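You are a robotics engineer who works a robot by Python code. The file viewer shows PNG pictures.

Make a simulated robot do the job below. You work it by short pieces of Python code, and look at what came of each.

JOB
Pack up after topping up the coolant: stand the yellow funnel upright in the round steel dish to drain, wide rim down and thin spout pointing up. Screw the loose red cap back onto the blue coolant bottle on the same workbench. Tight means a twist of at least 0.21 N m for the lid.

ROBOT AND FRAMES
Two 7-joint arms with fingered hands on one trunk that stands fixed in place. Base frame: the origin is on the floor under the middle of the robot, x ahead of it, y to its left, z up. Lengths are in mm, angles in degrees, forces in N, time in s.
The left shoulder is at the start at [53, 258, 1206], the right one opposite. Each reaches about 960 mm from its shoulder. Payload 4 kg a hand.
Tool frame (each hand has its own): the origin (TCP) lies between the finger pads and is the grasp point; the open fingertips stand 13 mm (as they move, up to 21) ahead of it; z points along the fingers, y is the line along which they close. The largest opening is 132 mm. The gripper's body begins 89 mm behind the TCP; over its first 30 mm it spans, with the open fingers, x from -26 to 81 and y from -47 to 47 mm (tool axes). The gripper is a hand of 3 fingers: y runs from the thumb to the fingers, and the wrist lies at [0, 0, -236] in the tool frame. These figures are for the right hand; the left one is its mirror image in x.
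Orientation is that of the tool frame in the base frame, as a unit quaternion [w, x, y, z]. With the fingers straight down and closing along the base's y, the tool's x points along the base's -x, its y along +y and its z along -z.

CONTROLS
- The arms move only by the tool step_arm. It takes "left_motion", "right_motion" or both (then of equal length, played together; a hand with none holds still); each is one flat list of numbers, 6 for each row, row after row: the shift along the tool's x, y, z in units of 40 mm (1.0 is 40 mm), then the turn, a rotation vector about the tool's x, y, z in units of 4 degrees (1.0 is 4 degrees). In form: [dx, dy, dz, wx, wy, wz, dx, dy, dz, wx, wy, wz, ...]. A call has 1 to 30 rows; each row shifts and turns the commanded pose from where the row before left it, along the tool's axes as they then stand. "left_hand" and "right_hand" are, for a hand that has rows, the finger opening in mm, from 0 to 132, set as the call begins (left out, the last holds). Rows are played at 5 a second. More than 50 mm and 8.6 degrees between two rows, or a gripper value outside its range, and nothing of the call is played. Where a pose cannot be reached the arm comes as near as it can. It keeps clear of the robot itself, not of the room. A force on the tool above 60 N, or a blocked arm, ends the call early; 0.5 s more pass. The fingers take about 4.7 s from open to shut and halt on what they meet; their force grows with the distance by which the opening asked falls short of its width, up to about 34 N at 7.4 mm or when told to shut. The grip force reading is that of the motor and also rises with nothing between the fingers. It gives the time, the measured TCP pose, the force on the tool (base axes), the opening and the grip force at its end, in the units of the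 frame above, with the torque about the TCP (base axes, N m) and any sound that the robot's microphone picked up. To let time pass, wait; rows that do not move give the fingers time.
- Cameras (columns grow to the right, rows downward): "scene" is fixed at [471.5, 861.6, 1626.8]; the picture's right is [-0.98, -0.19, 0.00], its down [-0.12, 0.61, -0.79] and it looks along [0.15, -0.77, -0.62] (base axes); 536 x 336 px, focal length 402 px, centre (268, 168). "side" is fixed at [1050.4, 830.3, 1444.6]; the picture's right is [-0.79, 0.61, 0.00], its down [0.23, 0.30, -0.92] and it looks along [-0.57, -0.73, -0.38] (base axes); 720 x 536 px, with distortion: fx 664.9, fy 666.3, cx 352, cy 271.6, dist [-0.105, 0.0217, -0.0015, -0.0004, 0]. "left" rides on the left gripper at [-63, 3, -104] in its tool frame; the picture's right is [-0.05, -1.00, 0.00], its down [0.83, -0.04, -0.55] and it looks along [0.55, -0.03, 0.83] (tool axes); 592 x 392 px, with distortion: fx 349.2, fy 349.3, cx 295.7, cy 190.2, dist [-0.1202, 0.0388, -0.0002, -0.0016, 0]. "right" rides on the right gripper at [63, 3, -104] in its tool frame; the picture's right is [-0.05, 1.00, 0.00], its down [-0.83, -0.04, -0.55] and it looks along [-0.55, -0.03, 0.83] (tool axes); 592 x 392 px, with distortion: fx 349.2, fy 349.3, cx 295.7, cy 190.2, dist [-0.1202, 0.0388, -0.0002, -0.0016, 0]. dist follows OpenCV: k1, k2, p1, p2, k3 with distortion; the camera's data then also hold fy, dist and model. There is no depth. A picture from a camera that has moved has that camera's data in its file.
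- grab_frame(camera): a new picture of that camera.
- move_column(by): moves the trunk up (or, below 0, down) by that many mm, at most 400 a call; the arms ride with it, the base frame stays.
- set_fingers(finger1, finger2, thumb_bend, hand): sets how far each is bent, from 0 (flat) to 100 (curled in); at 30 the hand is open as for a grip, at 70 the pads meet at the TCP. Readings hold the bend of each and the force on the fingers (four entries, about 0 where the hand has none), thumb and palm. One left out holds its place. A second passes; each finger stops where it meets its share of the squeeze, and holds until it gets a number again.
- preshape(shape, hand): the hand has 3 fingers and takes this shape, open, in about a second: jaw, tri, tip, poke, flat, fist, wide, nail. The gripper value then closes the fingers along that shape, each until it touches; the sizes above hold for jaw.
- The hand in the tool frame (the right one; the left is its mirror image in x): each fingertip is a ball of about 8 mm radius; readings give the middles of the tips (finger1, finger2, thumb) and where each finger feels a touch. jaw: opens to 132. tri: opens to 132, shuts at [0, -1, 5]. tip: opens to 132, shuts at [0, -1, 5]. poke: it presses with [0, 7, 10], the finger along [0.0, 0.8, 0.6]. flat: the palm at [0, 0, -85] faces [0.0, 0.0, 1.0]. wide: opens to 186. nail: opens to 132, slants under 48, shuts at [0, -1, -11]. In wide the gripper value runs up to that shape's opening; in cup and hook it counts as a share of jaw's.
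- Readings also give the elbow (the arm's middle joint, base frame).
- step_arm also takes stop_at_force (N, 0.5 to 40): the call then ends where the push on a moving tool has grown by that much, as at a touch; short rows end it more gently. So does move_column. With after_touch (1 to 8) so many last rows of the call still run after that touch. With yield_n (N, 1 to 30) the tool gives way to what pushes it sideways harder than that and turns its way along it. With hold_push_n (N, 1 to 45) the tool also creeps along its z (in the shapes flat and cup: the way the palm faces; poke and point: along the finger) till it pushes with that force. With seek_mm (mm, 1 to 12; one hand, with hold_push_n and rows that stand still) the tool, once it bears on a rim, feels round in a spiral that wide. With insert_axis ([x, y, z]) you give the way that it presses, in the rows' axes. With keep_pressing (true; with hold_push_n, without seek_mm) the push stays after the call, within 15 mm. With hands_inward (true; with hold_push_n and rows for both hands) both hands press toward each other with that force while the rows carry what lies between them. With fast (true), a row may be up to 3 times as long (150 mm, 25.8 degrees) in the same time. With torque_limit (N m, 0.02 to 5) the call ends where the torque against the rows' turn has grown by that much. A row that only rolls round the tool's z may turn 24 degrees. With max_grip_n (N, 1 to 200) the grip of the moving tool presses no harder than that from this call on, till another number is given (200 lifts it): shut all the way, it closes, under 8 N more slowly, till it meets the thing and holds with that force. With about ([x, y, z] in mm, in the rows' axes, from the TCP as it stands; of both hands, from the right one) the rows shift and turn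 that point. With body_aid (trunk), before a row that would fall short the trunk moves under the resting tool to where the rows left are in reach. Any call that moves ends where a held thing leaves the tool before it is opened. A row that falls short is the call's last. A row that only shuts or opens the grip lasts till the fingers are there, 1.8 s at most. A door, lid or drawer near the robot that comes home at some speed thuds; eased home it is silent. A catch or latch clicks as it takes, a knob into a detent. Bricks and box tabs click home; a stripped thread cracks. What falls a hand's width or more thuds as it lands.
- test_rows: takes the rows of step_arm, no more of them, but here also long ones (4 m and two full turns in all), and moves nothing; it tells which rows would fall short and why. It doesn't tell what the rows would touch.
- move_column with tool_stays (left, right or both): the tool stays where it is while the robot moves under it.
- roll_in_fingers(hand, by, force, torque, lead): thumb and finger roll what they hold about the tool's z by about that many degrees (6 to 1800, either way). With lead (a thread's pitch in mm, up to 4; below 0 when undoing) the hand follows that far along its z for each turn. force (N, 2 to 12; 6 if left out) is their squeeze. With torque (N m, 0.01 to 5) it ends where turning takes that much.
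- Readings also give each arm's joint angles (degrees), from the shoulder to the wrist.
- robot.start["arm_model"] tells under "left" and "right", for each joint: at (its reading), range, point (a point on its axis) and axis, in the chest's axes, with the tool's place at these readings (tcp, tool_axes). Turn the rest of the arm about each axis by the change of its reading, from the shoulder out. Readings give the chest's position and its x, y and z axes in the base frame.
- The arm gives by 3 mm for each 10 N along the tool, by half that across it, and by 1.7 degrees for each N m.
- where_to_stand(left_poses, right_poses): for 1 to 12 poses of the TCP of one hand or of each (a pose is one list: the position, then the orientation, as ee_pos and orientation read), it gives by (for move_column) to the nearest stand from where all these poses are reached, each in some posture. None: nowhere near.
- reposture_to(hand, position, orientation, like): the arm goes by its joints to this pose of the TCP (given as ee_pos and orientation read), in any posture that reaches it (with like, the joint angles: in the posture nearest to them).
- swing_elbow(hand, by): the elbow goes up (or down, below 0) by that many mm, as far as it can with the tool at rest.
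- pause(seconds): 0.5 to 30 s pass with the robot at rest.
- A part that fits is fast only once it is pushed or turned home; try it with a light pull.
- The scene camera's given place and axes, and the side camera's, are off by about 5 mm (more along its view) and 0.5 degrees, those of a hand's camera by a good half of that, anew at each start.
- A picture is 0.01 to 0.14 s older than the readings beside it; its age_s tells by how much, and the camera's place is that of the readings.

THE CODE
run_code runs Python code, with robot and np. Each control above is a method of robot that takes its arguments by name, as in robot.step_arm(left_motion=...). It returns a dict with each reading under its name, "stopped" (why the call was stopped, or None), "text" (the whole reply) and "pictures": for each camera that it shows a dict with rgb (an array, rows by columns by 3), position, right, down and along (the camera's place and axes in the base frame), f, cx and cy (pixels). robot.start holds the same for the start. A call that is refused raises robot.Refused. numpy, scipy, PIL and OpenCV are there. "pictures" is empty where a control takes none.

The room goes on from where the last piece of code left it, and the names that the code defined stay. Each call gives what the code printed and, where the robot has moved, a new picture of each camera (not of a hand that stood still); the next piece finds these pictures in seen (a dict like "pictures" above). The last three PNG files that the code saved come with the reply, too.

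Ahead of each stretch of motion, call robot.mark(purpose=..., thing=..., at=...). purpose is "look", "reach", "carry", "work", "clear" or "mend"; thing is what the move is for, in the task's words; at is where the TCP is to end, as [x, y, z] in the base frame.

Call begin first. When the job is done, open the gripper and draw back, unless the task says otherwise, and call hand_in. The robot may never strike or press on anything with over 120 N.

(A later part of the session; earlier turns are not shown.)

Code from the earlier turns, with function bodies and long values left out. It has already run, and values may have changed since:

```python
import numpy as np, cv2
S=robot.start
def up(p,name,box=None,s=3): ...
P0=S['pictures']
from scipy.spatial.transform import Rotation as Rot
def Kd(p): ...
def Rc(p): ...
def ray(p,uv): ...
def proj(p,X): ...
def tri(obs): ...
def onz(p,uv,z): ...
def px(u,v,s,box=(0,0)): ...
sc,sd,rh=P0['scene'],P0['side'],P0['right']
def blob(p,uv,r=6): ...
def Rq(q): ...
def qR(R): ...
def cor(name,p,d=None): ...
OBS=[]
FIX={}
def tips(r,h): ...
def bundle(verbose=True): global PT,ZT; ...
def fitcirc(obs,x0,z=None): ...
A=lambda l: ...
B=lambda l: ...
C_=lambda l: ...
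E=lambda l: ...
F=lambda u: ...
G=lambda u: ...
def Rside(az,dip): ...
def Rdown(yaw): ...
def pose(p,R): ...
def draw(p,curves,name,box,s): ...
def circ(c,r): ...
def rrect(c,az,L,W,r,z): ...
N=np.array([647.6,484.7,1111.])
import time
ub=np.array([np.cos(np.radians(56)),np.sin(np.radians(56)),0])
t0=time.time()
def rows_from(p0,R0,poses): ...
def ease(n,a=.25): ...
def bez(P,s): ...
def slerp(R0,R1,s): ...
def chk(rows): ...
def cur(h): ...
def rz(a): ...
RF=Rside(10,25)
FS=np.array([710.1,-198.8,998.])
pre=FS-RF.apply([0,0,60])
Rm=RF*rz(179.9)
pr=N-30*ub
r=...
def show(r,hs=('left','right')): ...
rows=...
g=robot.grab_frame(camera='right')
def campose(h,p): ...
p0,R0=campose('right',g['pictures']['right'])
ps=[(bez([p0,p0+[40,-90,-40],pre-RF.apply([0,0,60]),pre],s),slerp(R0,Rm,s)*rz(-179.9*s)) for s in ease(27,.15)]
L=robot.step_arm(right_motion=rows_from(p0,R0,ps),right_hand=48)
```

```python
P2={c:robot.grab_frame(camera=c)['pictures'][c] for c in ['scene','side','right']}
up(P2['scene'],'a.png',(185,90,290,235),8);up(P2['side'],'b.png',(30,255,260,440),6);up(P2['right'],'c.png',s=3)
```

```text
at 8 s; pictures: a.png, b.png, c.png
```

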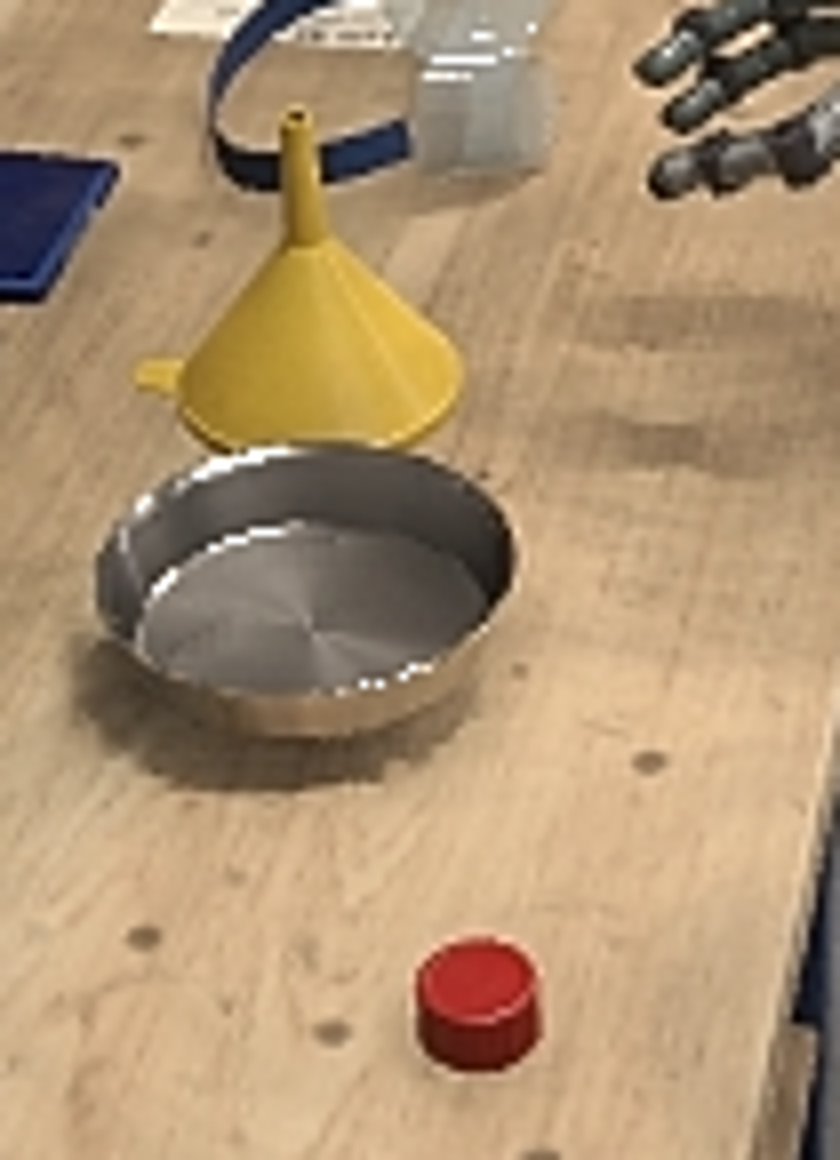

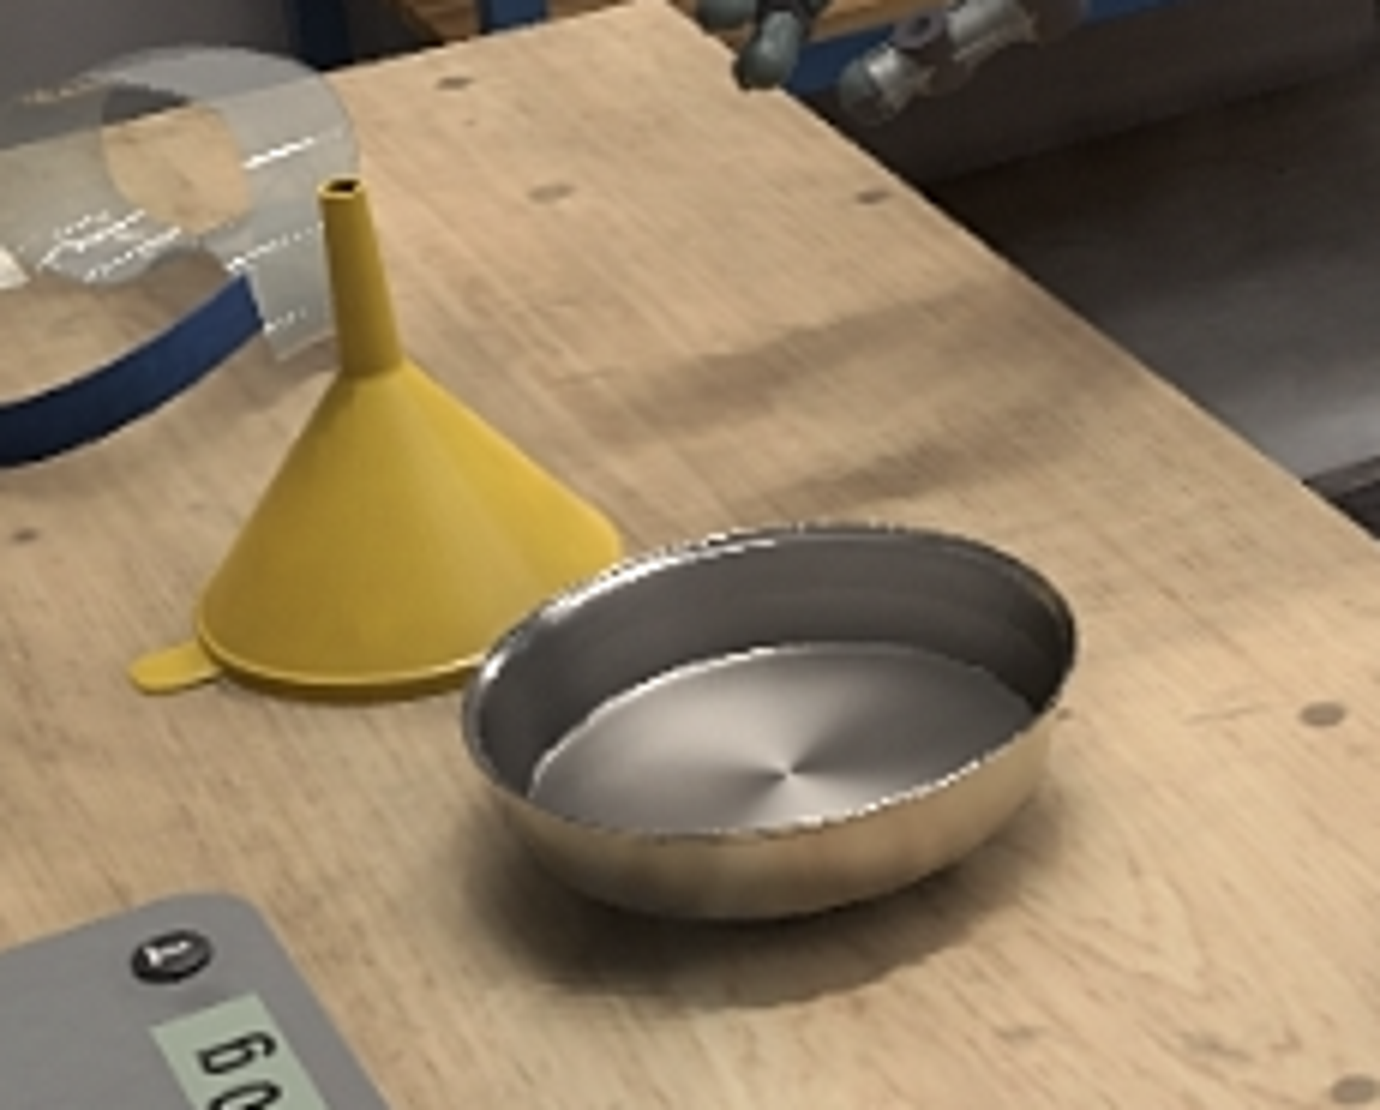

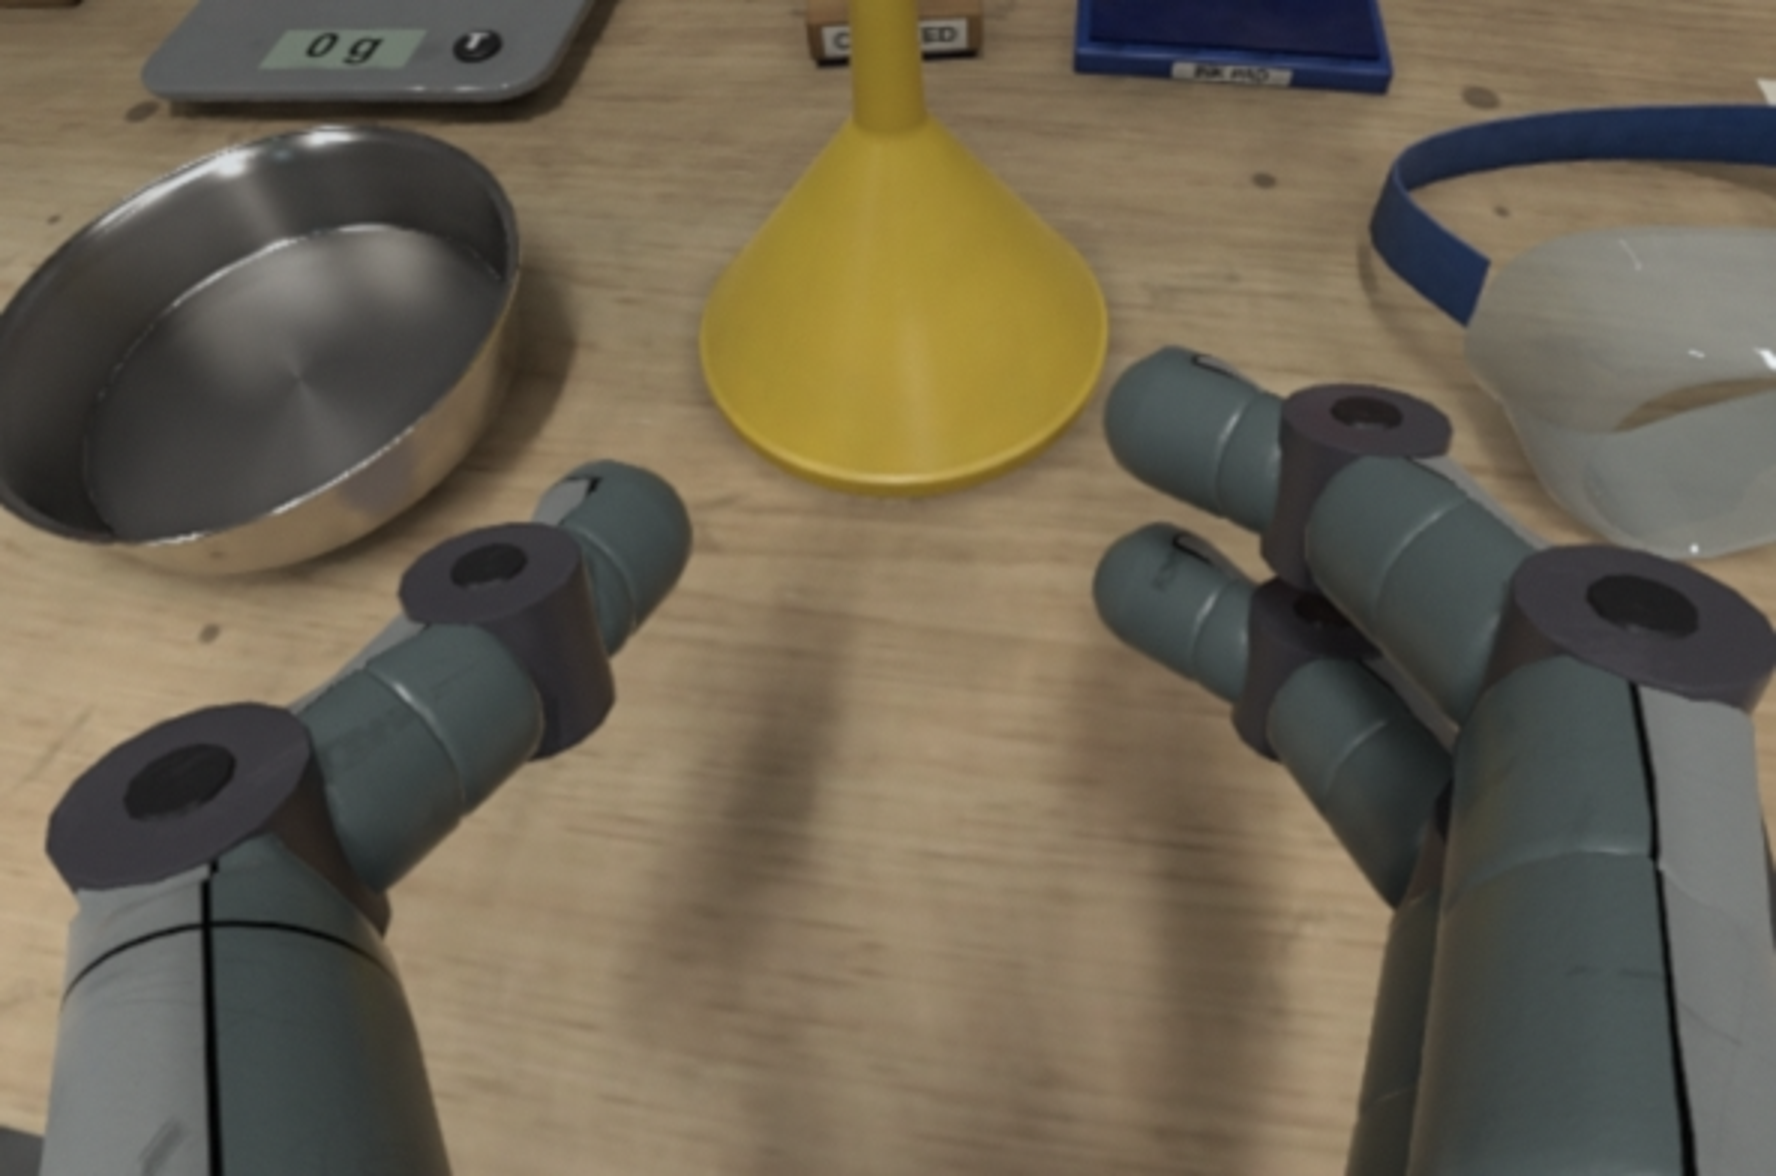

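```python
r2=P2['right']
OBS+= [('right',r2,'knot5',px(142,111,3),.6),('right',r2,'dishc2',px(299,378,3),.7),('right',rh,'dishc2',A([(986,425)])[0],.5),('side',sd,'dishc2',B([(428,776)])[0],.5),('scene',sc,'dishc2',C_([(312,592)])[0],.5),
('right',r2,'knot9',px(209,633,3),.6),('right',rh,'knot9',A([(965,160)])[0],.4),('scene',sc,'knot9',C_([(518,631)])[0],.4),
('right',r2,'knot10',px(1264,181,3),.6),('scene',sc,'knot10',C_([(203,199)])[0],.4),('side',sd,'knot10',px(25,536,6,(30,255)),.4),('right',rh,'knot10',px(521,763,3),.5),
('right',r2,'knot11',px(1481,97,3),.6),('scene',sc,'knot11',C_([(131,100)])[0],.4),('right',rh,'knot11',px(431,825,3),.5)]
OBS=[o for o in OBS if o[2]!='dishc']
for i,(t,u) in enumerate(zip(tips(L,'right'),[(1174,416),(1156,585),(618,534)])):
    FIX['rb%d'%i]=t;OBS.append(('right',r2,'rb%d'%i,px(*u,3),2))
bundle()
csc,csd,crh=cor('scene',P2['scene']),cor('side',P2['side']),cor('right',r2)
print('tip',tri([(csc,px(296,117,8,(185,90))),(csd,px(342,187,6,(30,255)))]))
print('base',tri([(csc,px(307,238,8,(185,90))),(csd,px(373,364,6,(30,255))),(crh,px(890,120,3))]))
print('rim',fitcirc([(crh,[px(*u,3) for u in[(699,340),(1108,325),(900,482),(760,440),(1050,430)]]),(csd,[px(*u,6,(30,255)) for u in [(195,625),(330,684),(470,665),(620,545)]]),(csc,[px(*u,8,(185,90)) for u in [(177,392),(465,378)]])],[800,-185,906,57]))
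print(robot.test_rows(right_motion=[0]*6)['text'],tips(L,'right'),campose('right',r2)[0])
```

```text
cost 17.54105114224894 62 table 899.5192060203519 0.7588539210542774
{'scene': array([-1.51,  1.14,  2.8 , -0.08, -0.48, -0.87]), 'side': array([ 0.83,  1.36,  0.75,  0.16,  0.16, -0.17]), 'right': array([-0.03, -1.51,  1.76, -0.13,  0.18, -0.01]), 'left': array([-0., -0., -0.,  0.,  0., -0.])}
captop [659.2 159.2 919.6] [0.9 1.  1.2]
dishc2 [761.2 -15.5 911.1] [0.8 0.6 0.9]
knot1 [630.3  23.3 899.5] [0.6 0.6 0.8]
knot10 [ 883.  -289.6  899.5] [1.  0.6 0.8]
knot11 [ 939.7 -369.1  899.5] [1.4 0.8 0.8]
knot2 [630.  213.2 899.5] [0.7 0.7 0.8]
knot3 [705.8 169.1 899.5] [0.8 0.7 0.8]
knot4 [777.2 136.9 899.5] [0.8 0.7 0.8]
knot5 [900.1 134.1 899.5] [1.  0.7 0.8]
knot6 [668.  249.4 899.5] [0.8 0.8 0.8]
knot7 [590.2 255.8 899.5] [0.7 0.8 0.8]
knot8 [ 584.7 -364.4  899.5] [0.8 0.9 0.8]
knot9 [685.  -18.6 899.5] [0.6 0.5 0.8]
neck [ 648.   484.3 1110.8] [1.2 1.2 1.1]
spout [ 710.6 -199.  1023.9] [1.  1.1 1.3]
out right r2 [ 0.2 -2.1]
tip (array([ 802.6, -183.3, 1024.5]), [0.1, 0.1])
base (array([ 802.3, -183.6,  971.4]), [0.5, 0.7, 0.4])
rim (array([ 803. , -183.4,  906.8,   57.4]), 0.34)
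every row is in reach
right fingertips at the last pose, as now bent (base frame): [[672.0, -238.0, 1028.0], [662.0, -239.0, 1007.0], [655.0, -175.0, 1018.0]] [[ 670.91307599 -238.68008805 1027.7743619 ]
 [ 660.98297799 -239.84860035 1006.50377816]
 [ 654.46979446 -175.18599797 1017.91895641]] [ 657.7600306  -207.38775799 1020.40337315]
at 8 s; pictures: scene, side
```

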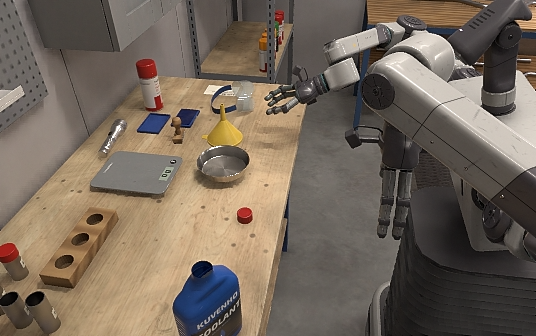

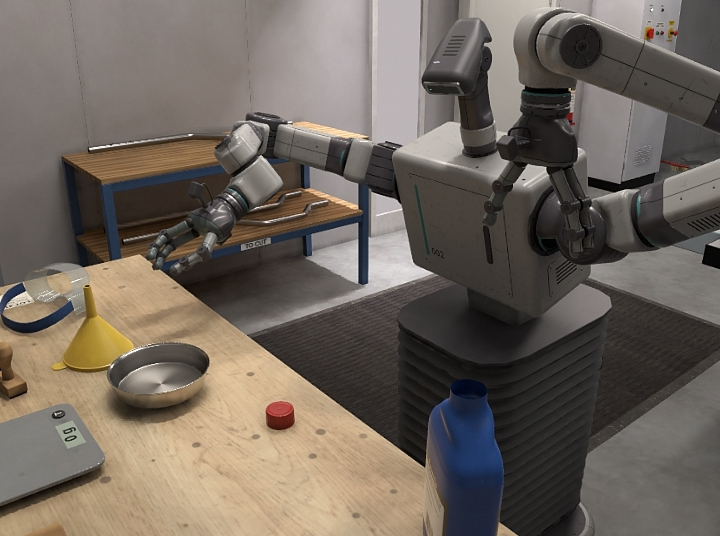

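```python
import re,json
def cmd(h):
    t=robot.test_rows(**{h+'_motion':[0]*6})['text']
    T=np.array(json.loads(re.search(r'\[\[.*\]\]',t).group(0)))
    p,R=cur(h);return p+(T-tips(L,h)).mean(0),R
RF=Rside(10,20);FS=np.array([802.7,-183.4,998.])+RF.apply([0,0,3])
p0,R0=cmd('right')
ps=[(p0+(FS-p0)*s,slerp(R0,RF,s)) for s in ease(8,.4)]
robot.mark(purpose='reach',thing='yellow funnel',at=FS.tolist())
L=robot.step_arm(right_motion=rows_from(p0,R0,ps),right_hand=38);show(L,['right']);print(FS,qR(RF))
draw(cor('right',L['pictures']['right']),[circ((802.7,-183.4,z),r) for z,r in[(1024.3,5.8),(971.5,8.6),(906.8,57.4)]],'a.png',(146,40,446,340),4)
```

```text
t 10.1 stopped None
  right ee_pos [804.8, -183.0, 998.1]
  right orientation [-0.05, 0.817, 0.073, 0.569]
  right force [0.4, 1.1, -0.3]
  right wrist_torque [0.02, 0.01, -0.02]
  right width 37.1
  right finger_force 0.1
  right finger forces [0.1, 0.0, 0.0, 0.1, 0.1, 0.0]
  right fingertips [[11.9, 27.4, 6.1], [-12.1, 26.8, 4.8], [0.2, -28.3, 4.0]]
  right joint angles [118.7, 51.6, -99.5, 100.2, -141.8, 41.5, -22.8]
  right elbow [327.6, -506.5, 1139.2]
 | t: 10.1
 | right joints allow a turn about the tool's z of: [270.0, -200.0]
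 | trunk travel left (down, up): [-138.0, 324.0]
 | chest position: [70.6, 6.3, 1100.3]
 | chest axes: [[0.9614, -0.0018, -0.275], [0.0001, 1.0, -0.0063], [0.275, 0.006, 0.9614]]
[ 805.47624974 -182.91047227  996.97393957] [-0.04999048033273031, 0.8160349234517084, 0.07139380484326965, 0.5713938048432697]
Traceback (most recent call last):
  File "code12", line 12, in <module>
    draw(cor('right',L['pictures']['right']),[circ((802.7,-183.4,z),r) for z,r in[(1024.3,5.8),(971.5,8.6),(906.8,57.4)]],'a.png',(146,40,446,340),4)
                     ~~~~~~~~~~~~~^^^^^^^^^
KeyError: 'right'
at 10 s; pictures: scene, right, side
```

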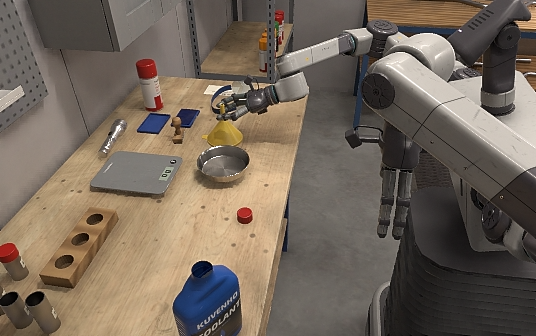

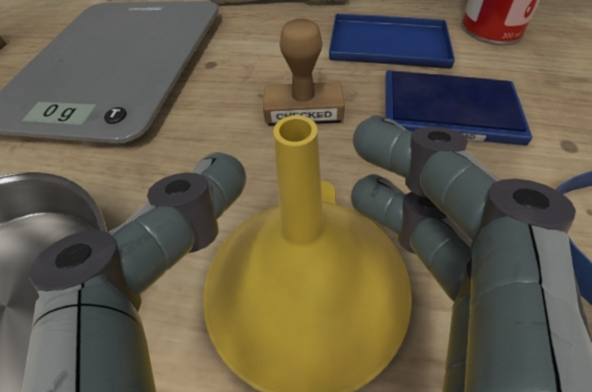

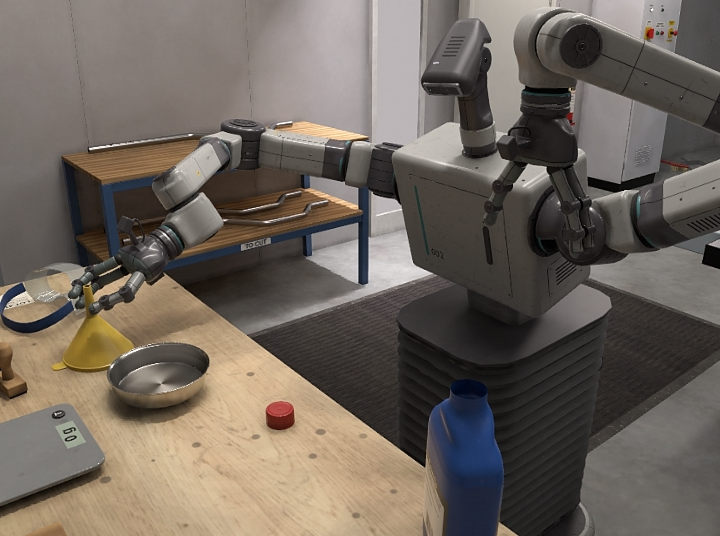

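```python
r3=seen['right'];c=cor('right',r3)
draw(c,[circ((802.7,-183.4,z),r) for z,r in[(1024.3,5.8),(971.5,8.6),(906.8,57.4)]],'a.png',(126,80,506,340),4)
p,R=cur('right')
def ontoolx(c,p,R,uv,x):
    o,v=ray(c,uv);o=R.inv().apply(o-p);v=R.inv().apply(v);return (o+v*(x-o[0])/v[0]).round(1)
for n,uv,x in[('f1tip',(378,140),12),('f1 dip',(440,136),22),('f1 pip',(530,199),23.5),('th tip',(219,178),0),('th dip',(176,186),11),('th pip',(73,256),12.5)]: print(n,ontoolx(c,p,R,uv,x))
```

```text
f1tip [12.  26.7  2.2]
f1 dip [ 22.   39.  -17.2]
f1 pip [ 23.5  45.6 -49.1]
th tip [  0.  -27.8   2.5]
th dip [ 11.  -34.2 -19.1]
th pip [ 12.5 -49.  -48.4]
at 10 s; pictures: a.png
```

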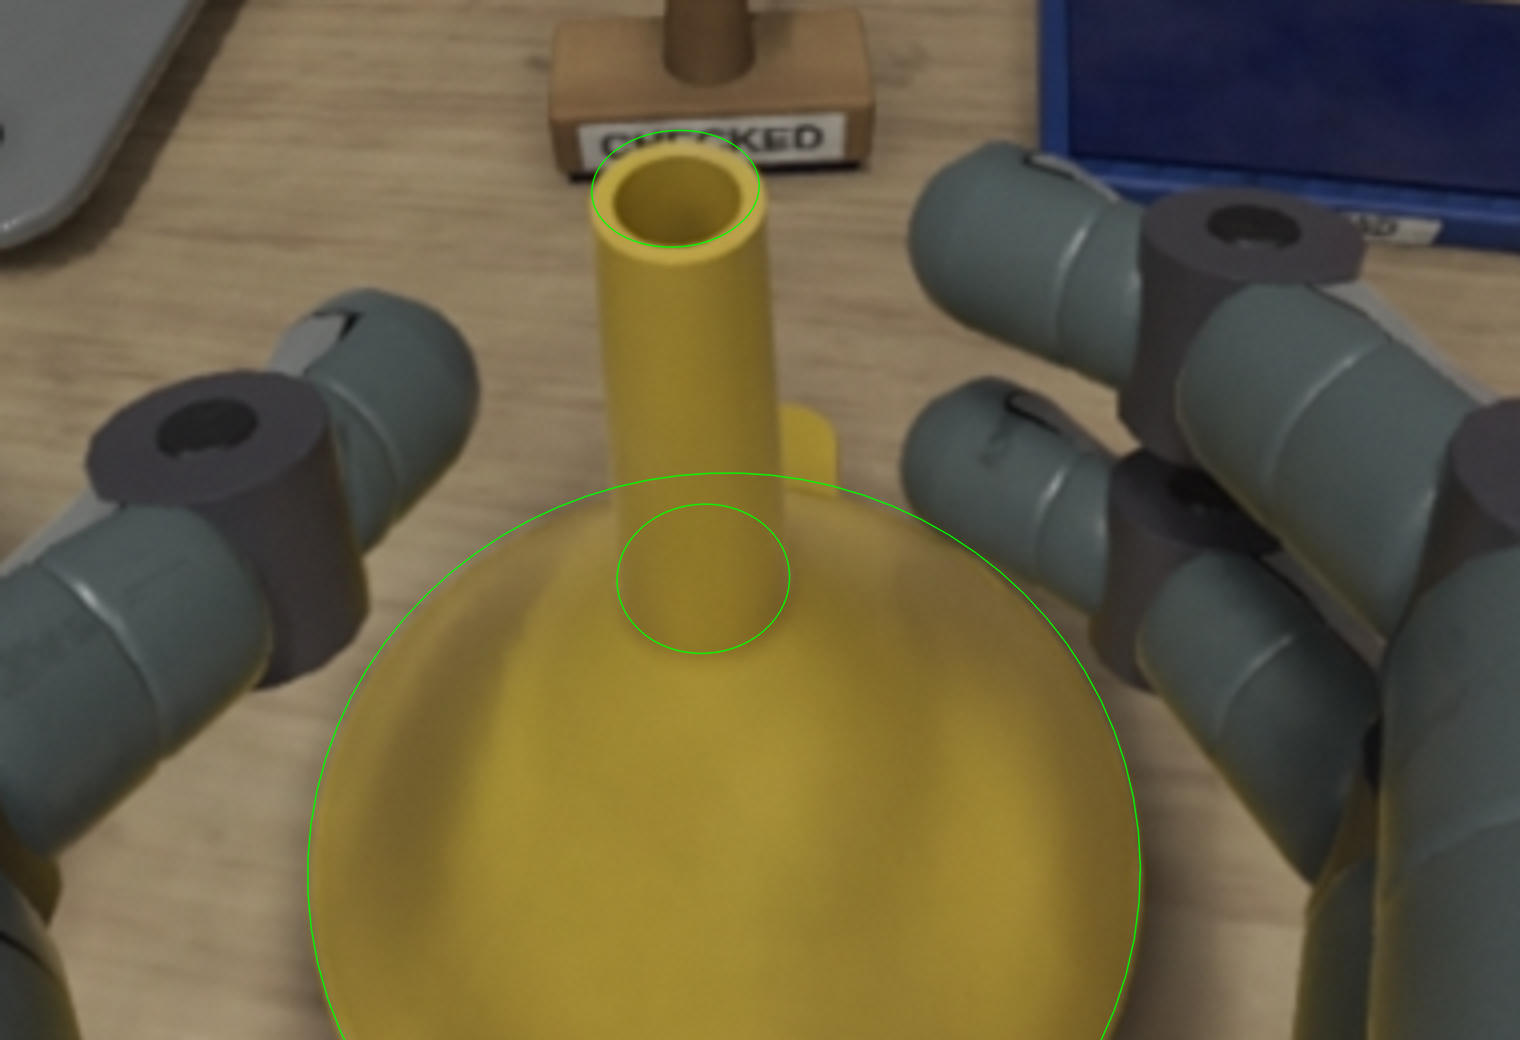

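```python
RF=Rside(10,3);FS=np.array([802.2,-183.5,998.])-RF.apply([0,0,2.5])
p0,R0=cmd('right')
ps=[(p0+(FS-p0)*s,slerp(R0,RF,s)) for s in ease(4,.4)]
rows=rows_from(p0,R0,ps);t=robot.test_rows(right_motion=rows)['text'];print(t)
assert t.startswith('every')
robot.mark(purpose='reach',thing='yellow funnel',at=FS.tolist())
L=robot.step_arm(right_motion=rows,right_hand=24)
print(L['right_ee_pos'],FS,L['stopped'])
assert L['stopped'] is None and np.linalg.norm(L['right_ee_pos']-FS)<2.5
L=robot.step_arm(right_motion=[0]*6,right_hand=0,max_grip_n=10);show(L,['right'])
```

```text
every row is in reach
right fingertips at the last pose, as now bent (base frame): [[811.0, -209.0, 1010.0], [809.0, -210.0, 986.0], [799.0, -156.0, 998.0]]
[798.7, -182.8, 997.9] [ 799.74135473 -183.9335255   998.13083989] None
t 16.0 stopped None
  right ee_pos [798.7, -184.1, 998.6]
  right orientation [-0.06, 0.723, 0.065, 0.685]
  right force [-0.3, -0.2, -0.4]
  right wrist_torque [0.0, -0.01, 0.01]
  right width 12.4
  right finger_force 10.3
  right finger forces [4.6, 4.4, 0.0, 0.1, 8.7, 0.1]
  right fingertips [[12.0, 12.8, 4.6], [-11.8, 14.4, 4.9], [-0.4, -15.7, 4.0]]
  right joint angles [42.0, 21.7, -9.4, 106.4, -162.6, 40.5, -79.8]
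  right elbow [268.9, -377.7, 823.1]
 | t: 16.0
 | left_mean force: [0.03, 0.03, 0.22]
 | right_mean force: [-0.12, 0.05, 0.12]
 | right_touch: [[10.9, 6.9, 3.5], [-11.8, 7.9, 3.7], [-0.6, -8.8, 2.0]]
 | right joints allow a turn about the tool's z of: [90.0, -90.0]
 | trunk travel left (down, up): [-138.0, 324.0]
 | chest position: [68.9, 8.2, 1101.4]
 | chest axes: [[0.962, -0.0019, -0.2732], [0.0001, 1.0, -0.0066], [0.2732, 0.0063, 0.9619]]
at 16 s; pictures: scene, right, side
```

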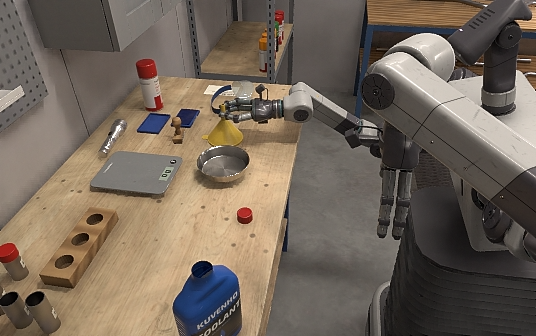

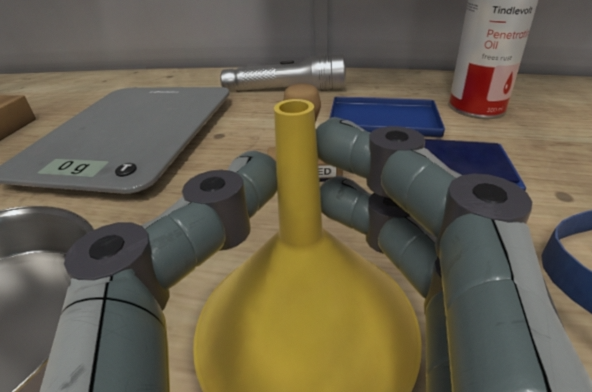

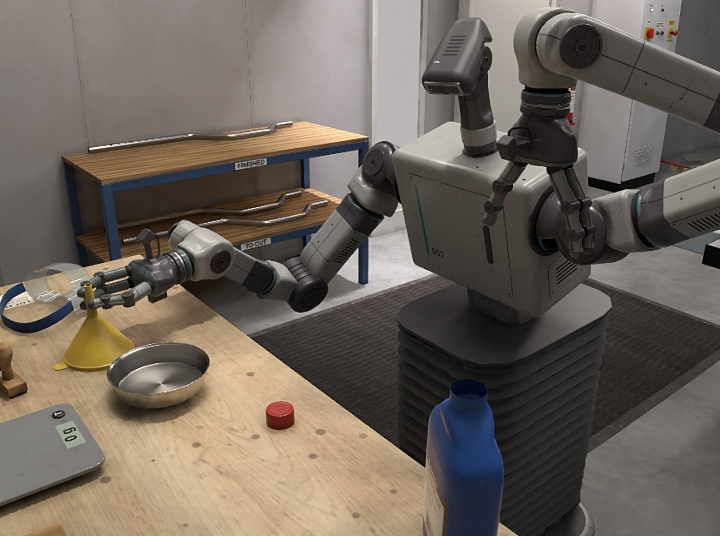

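```python
DC=np.array([760.6,-15.4,0]);RD=Rside(26,3)
tabd=rz(16).apply([1,0,0])
p0,R0=cmd('right')
goal=DC-4*tabd-RD.apply([0,-.7,3]);goal[2]=998+52
ps=[(bez([p0,p0+[0,0,75],p0+[0,10,75],goal+[0,0,28],goal],s),slerp(R0,RD,np.clip((s-.15)/.8,0,1))) for s in ease(14,.3)]
rows=rows_from(p0,R0,ps);print(chk(rows));t=robot.test_rows(right_motion=rows)['text'];print(t)
print([(round(np.hypot(*(q-DC)[:2])),round(q[2]-98)) for q,_ in ps])
assert t.startswith('every')
robot.mark(purpose='carry',thing='yellow funnel',at=[float(goal[0]),float(goal[1]),1010.])
L=robot.step_arm(right_motion=rows);show(L,['right']);print(goal)
```

```text
(14, np.float64(27.8), np.float64(1.9))
every row is in reach
right fingertips at the last pose, as now bent (base frame): [[764.0, -27.0, 1062.0], [764.0, -29.0, 1038.0], [751.0, -3.0, 1050.0]]
[(173, 906), (173, 918), (171, 932), (166, 947), (155, 959), (138, 966), (116, 970), (90, 972), (62, 971), (36, 968), (16, 963), (8, 958), (7, 954), (7, 952)]
t 19.2 stopped None
  right ee_pos [753.4, -18.4, 1049.3]
  right orientation [-0.154, 0.706, 0.163, 0.672]
  right force [0.3, -0.6, -0.4]
  right wrist_torque [-0.01, 0.01, 0.0]
  right width 12.4
  right finger_force 9.8
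  right finger forces [4.5, 4.6, 0.1, 0.0, 8.6, 0.1]
  right fingertips [[12.0, 12.8, 4.6], [-11.8, 14.4, 4.9], [-0.4, -15.7, 4.0]]
  right joint angles [50.1, 14.3, -20.5, 108.5, -157.8, 46.5, -82.4]
  right elbow [310.0, -327.7, 837.1]
 | t: 19.2
 | right_touch: [[11.1, 7.3, 4.0], [-11.9, 8.1, 3.2], [-0.4, -8.3, 2.6]]
 | right joints allow a turn about the tool's z of: [70.0, -130.0]
 | trunk travel left (down, up): [-138.0, 324.0]
 | chest position: [69.0, 8.6, 1101.4]
 | chest axes: [[0.9619, -0.0019, -0.2733], [0.0, 1.0, -0.007], [0.2733, 0.0067, 0.9619]]
[ 754.36912618  -18.44501638 1050.        ]
at 19 s; pictures: scene, right, side
```

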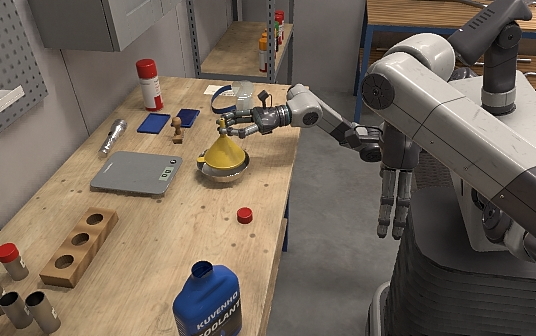

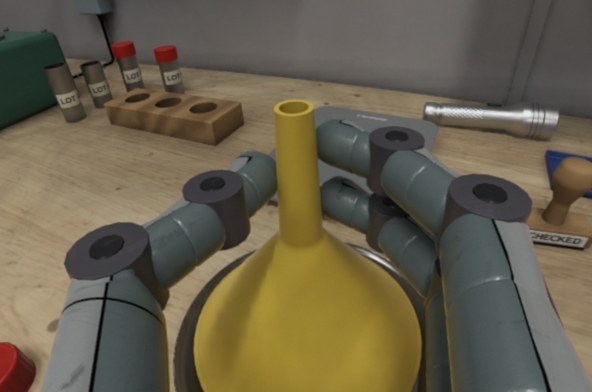

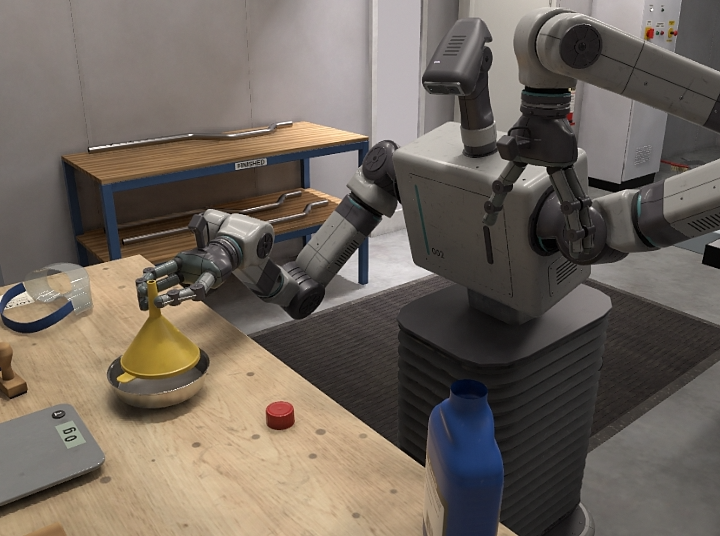

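```python
P3=dict(seen)
p,R=cur('right');fc=p+R.apply([0,-.7,3])
cs=[circ((fc[0],fc[1],z+51),r) for z,r in[(1024.3,5.8),(906.8,57.4)]]+[circ((DC[0],DC[1],940.6),74.8)]
draw(cor('side',P3['side']),cs,'a.png',(95,270,225,420),8)
draw(cor('scene',P3['scene']),cs,'b.png',(185,110,265,195),12)
draw(cor('right',P3['right']),cs,'c.png',(140,80,460,392),4)
print(fc)
```

```text
[ 755.78925888  -16.46121683 1049.14979401]
at 19 s; pictures: a.png, b.png, c.png
```

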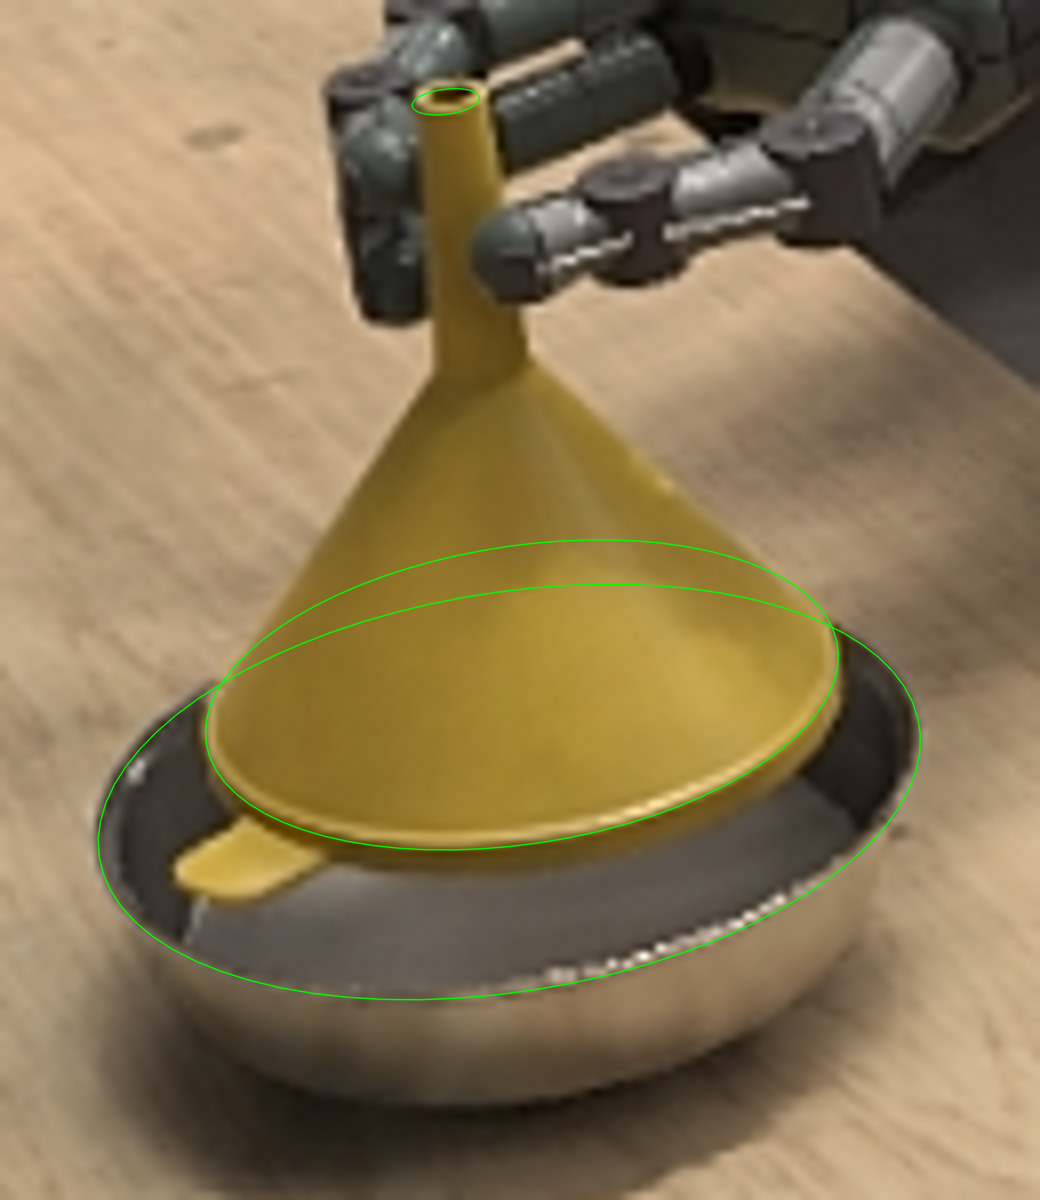

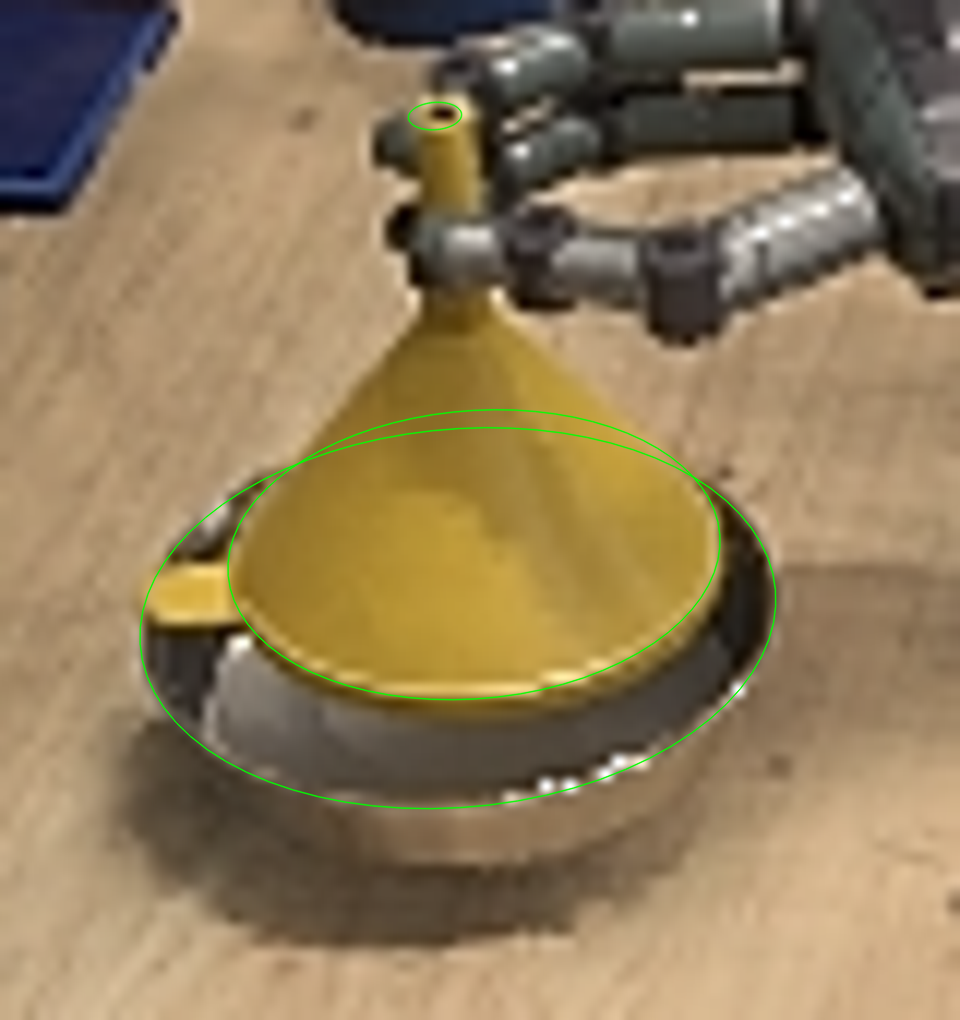

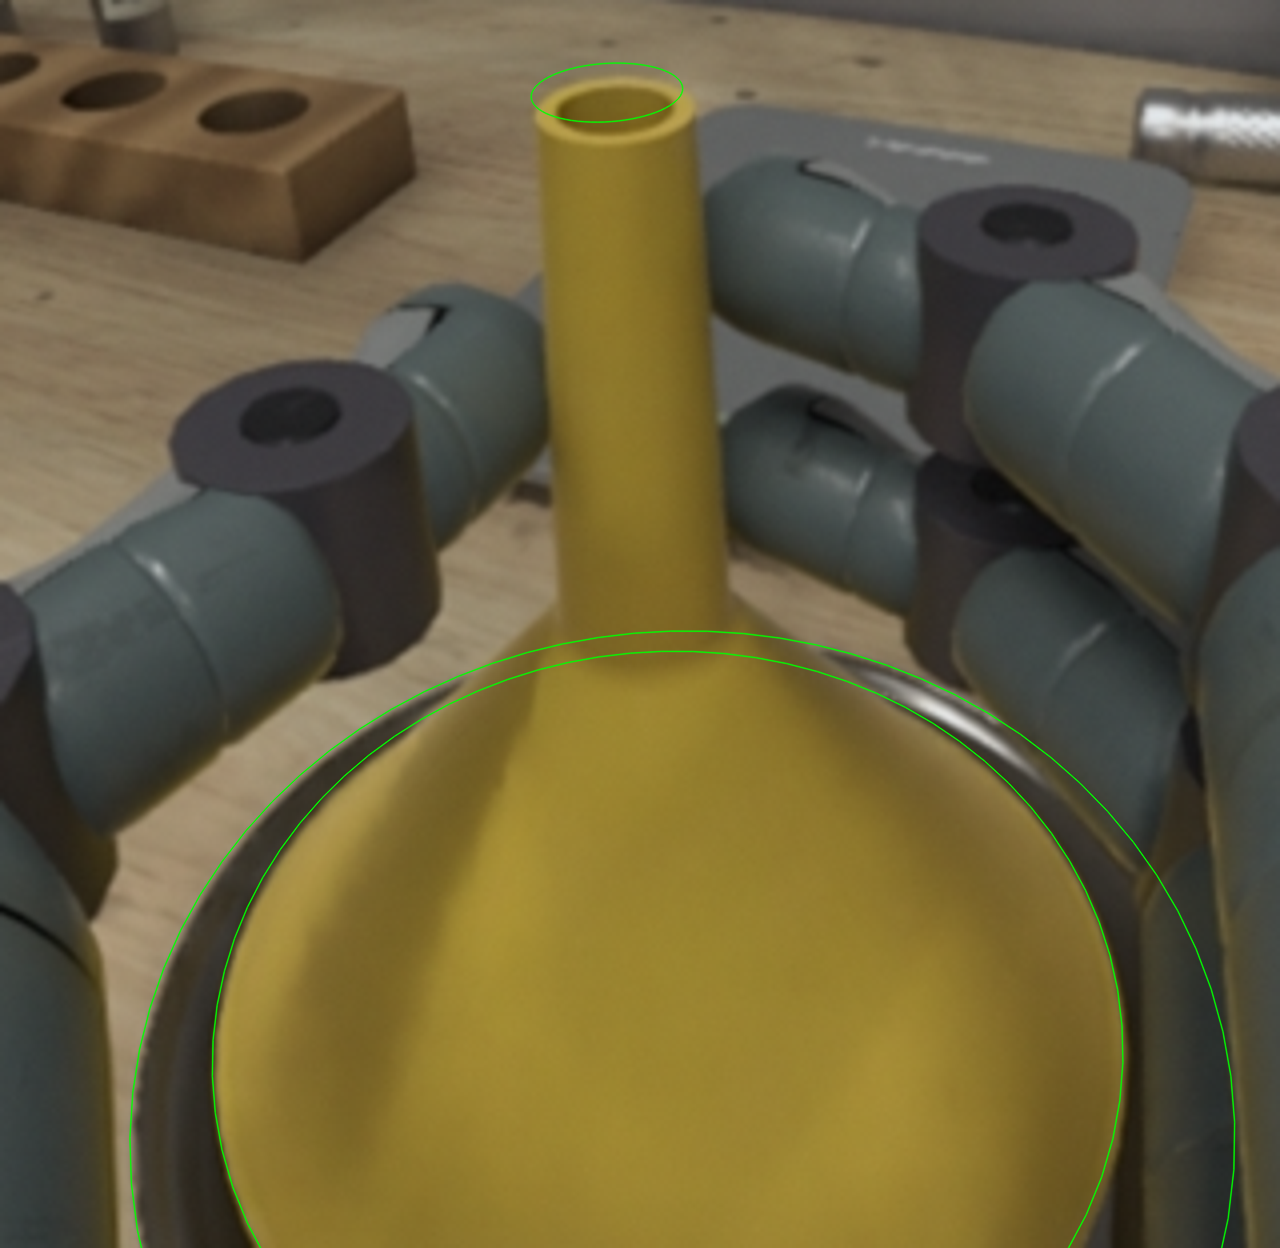

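```python
p0,R0=cmd('right')
ps=[]
for z,off in[(946,7),(941,8),(936,8),(931,8),(926,8),(922,7.5),(918,6),(915,4.8),(912,4),(910,4),(908,4)]:
    g=DC-off*tabd-RD.apply([0,-.7,3]);g[2]=z+98;ps.append((g,RD))
L=robot.step_arm(right_motion=rows_from(p0,R0,ps),stop_at_force=1.5);show(L,['right'])
```

```text
t 20.9 stopped stopped in row 6 (right hand): the force on the tool changed by as much as was asked; the commanded pose now lies on the row's line, as far along as the tool got
  right ee_pos [749.5, -20.0, 1029.9]
  right orientation [-0.154, 0.706, 0.163, 0.672]
  right force [0.6, -0.8, 0.6]
  right wrist_torque [-0.02, 0.01, 0.0]
  right width 12.4
  right finger_force 10.1
  right finger forces [4.7, 4.4, 0.0, 0.1, 8.4, 0.0]
  right fingertips [[12.0, 12.8, 4.6], [-11.8, 14.4, 4.9], [-0.4, -15.7, 4.0]]
  right joint angles [47.6, 15.4, -20.8, 109.2, -158.1, 44.4, -82.2]
  right elbow [298.4, -335.8, 825.6]
 | t: 20.9
 | right_touch: [[10.5, 7.3, 4.5], [-11.4, 8.5, 4.4], [0.1, -9.6, 2.3]]
 | right joints allow a turn about the tool's z of: [70.0, -120.0]
 | trunk travel left (down, up): [-138.0, 324.0]
 | chest position: [68.9, 8.6, 1101.4]
 | chest axes: [[0.9619, -0.002, -0.2732], [0.0001, 1.0, -0.0069], [0.2732, 0.0067, 0.9619]]
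 | stopped in row 6 (right hand): the force on the tool changed by as much as was asked; the commanded pose now lies on the row's line, as far along as the tool got
at 21 s; pictures: scene, right, side
```

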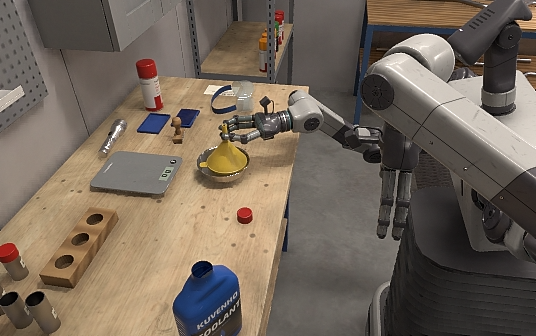

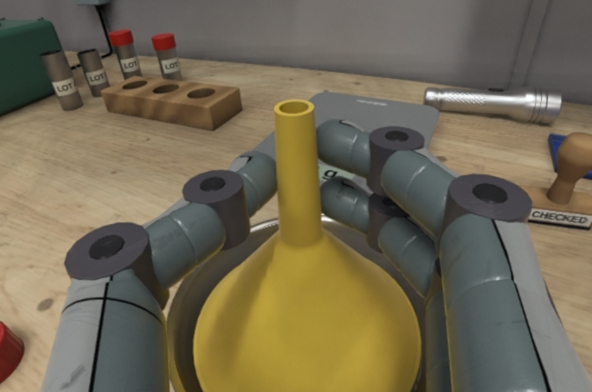

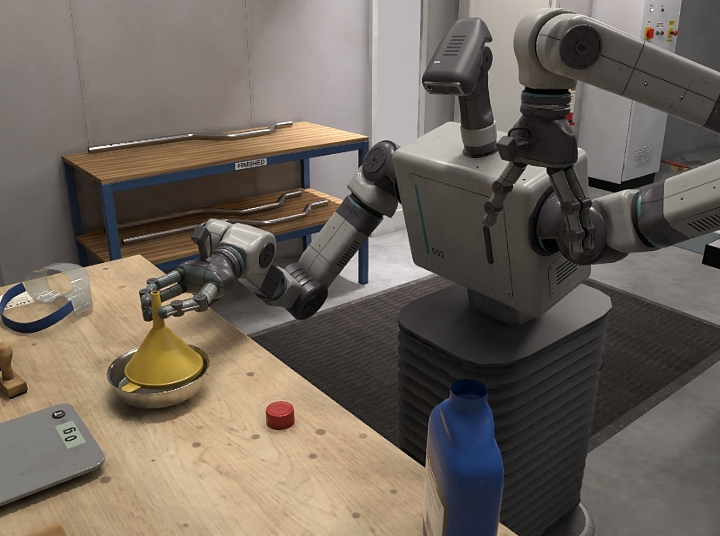

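```python
P4=dict(seen)
def ov(P):
    p,R=cur('right');fc=p+R.apply([0,-.7,3]);dz=p[2]-998.3
    cs=[circ((fc[0],fc[1],z+dz),r) for z,r in[(1024.3,5.8),(906.8,57.4)]]+[circ((DC[0],DC[1],940.6),74.8)]
    draw(cor('side',P['side']),cs,'a.png',(95,280,225,420),8)
    draw(cor('scene',P['scene']),cs,'b.png',(185,110,265,195),12)
    draw(cor('right',P['right']),cs,'c.png',(140,80,460,392),4);print(fc)
ov(P4)
def shift(pa,pb,box):
    a=cv2.cvtColor(pa['rgb'],cv2.COLOR_RGB2GRAY).astype(np.float32);b=cv2.cvtColor(pb['rgb'],cv2.COLOR_RGB2GRAY).astype(np.float32)
    W=np.array([[1,0,box[0]],[0,1,box[1]]],np.float32)
    cc,W=cv2.findTransformECC(a[box[1]:box[3],box[0]:box[2]],b,W,cv2.MOTION_TRANSLATION,(3,100,1e-6),None,1)
    return (W[:,2]-box[:2]).round(2),round(cc,3)
print('dish side',shift(P3['side'],P4['side'],(104,375,116,400)),shift(P3['side'],P4['side'],(115,394,205,412)))
print('spout in hand',shift(P3['right'],P4['right'],(277,101,313,125)))
```

```text
[ 751.88925888  -18.06121683 1029.74979401]
dish side (array([0.1, 0.1]), 0.998) (array([ 0.02, -0.  ]), 0.999)
spout in hand (array([ 0.08, -0.01]), 0.985)
at 21 s; pictures: a.png, b.png, c.png
```

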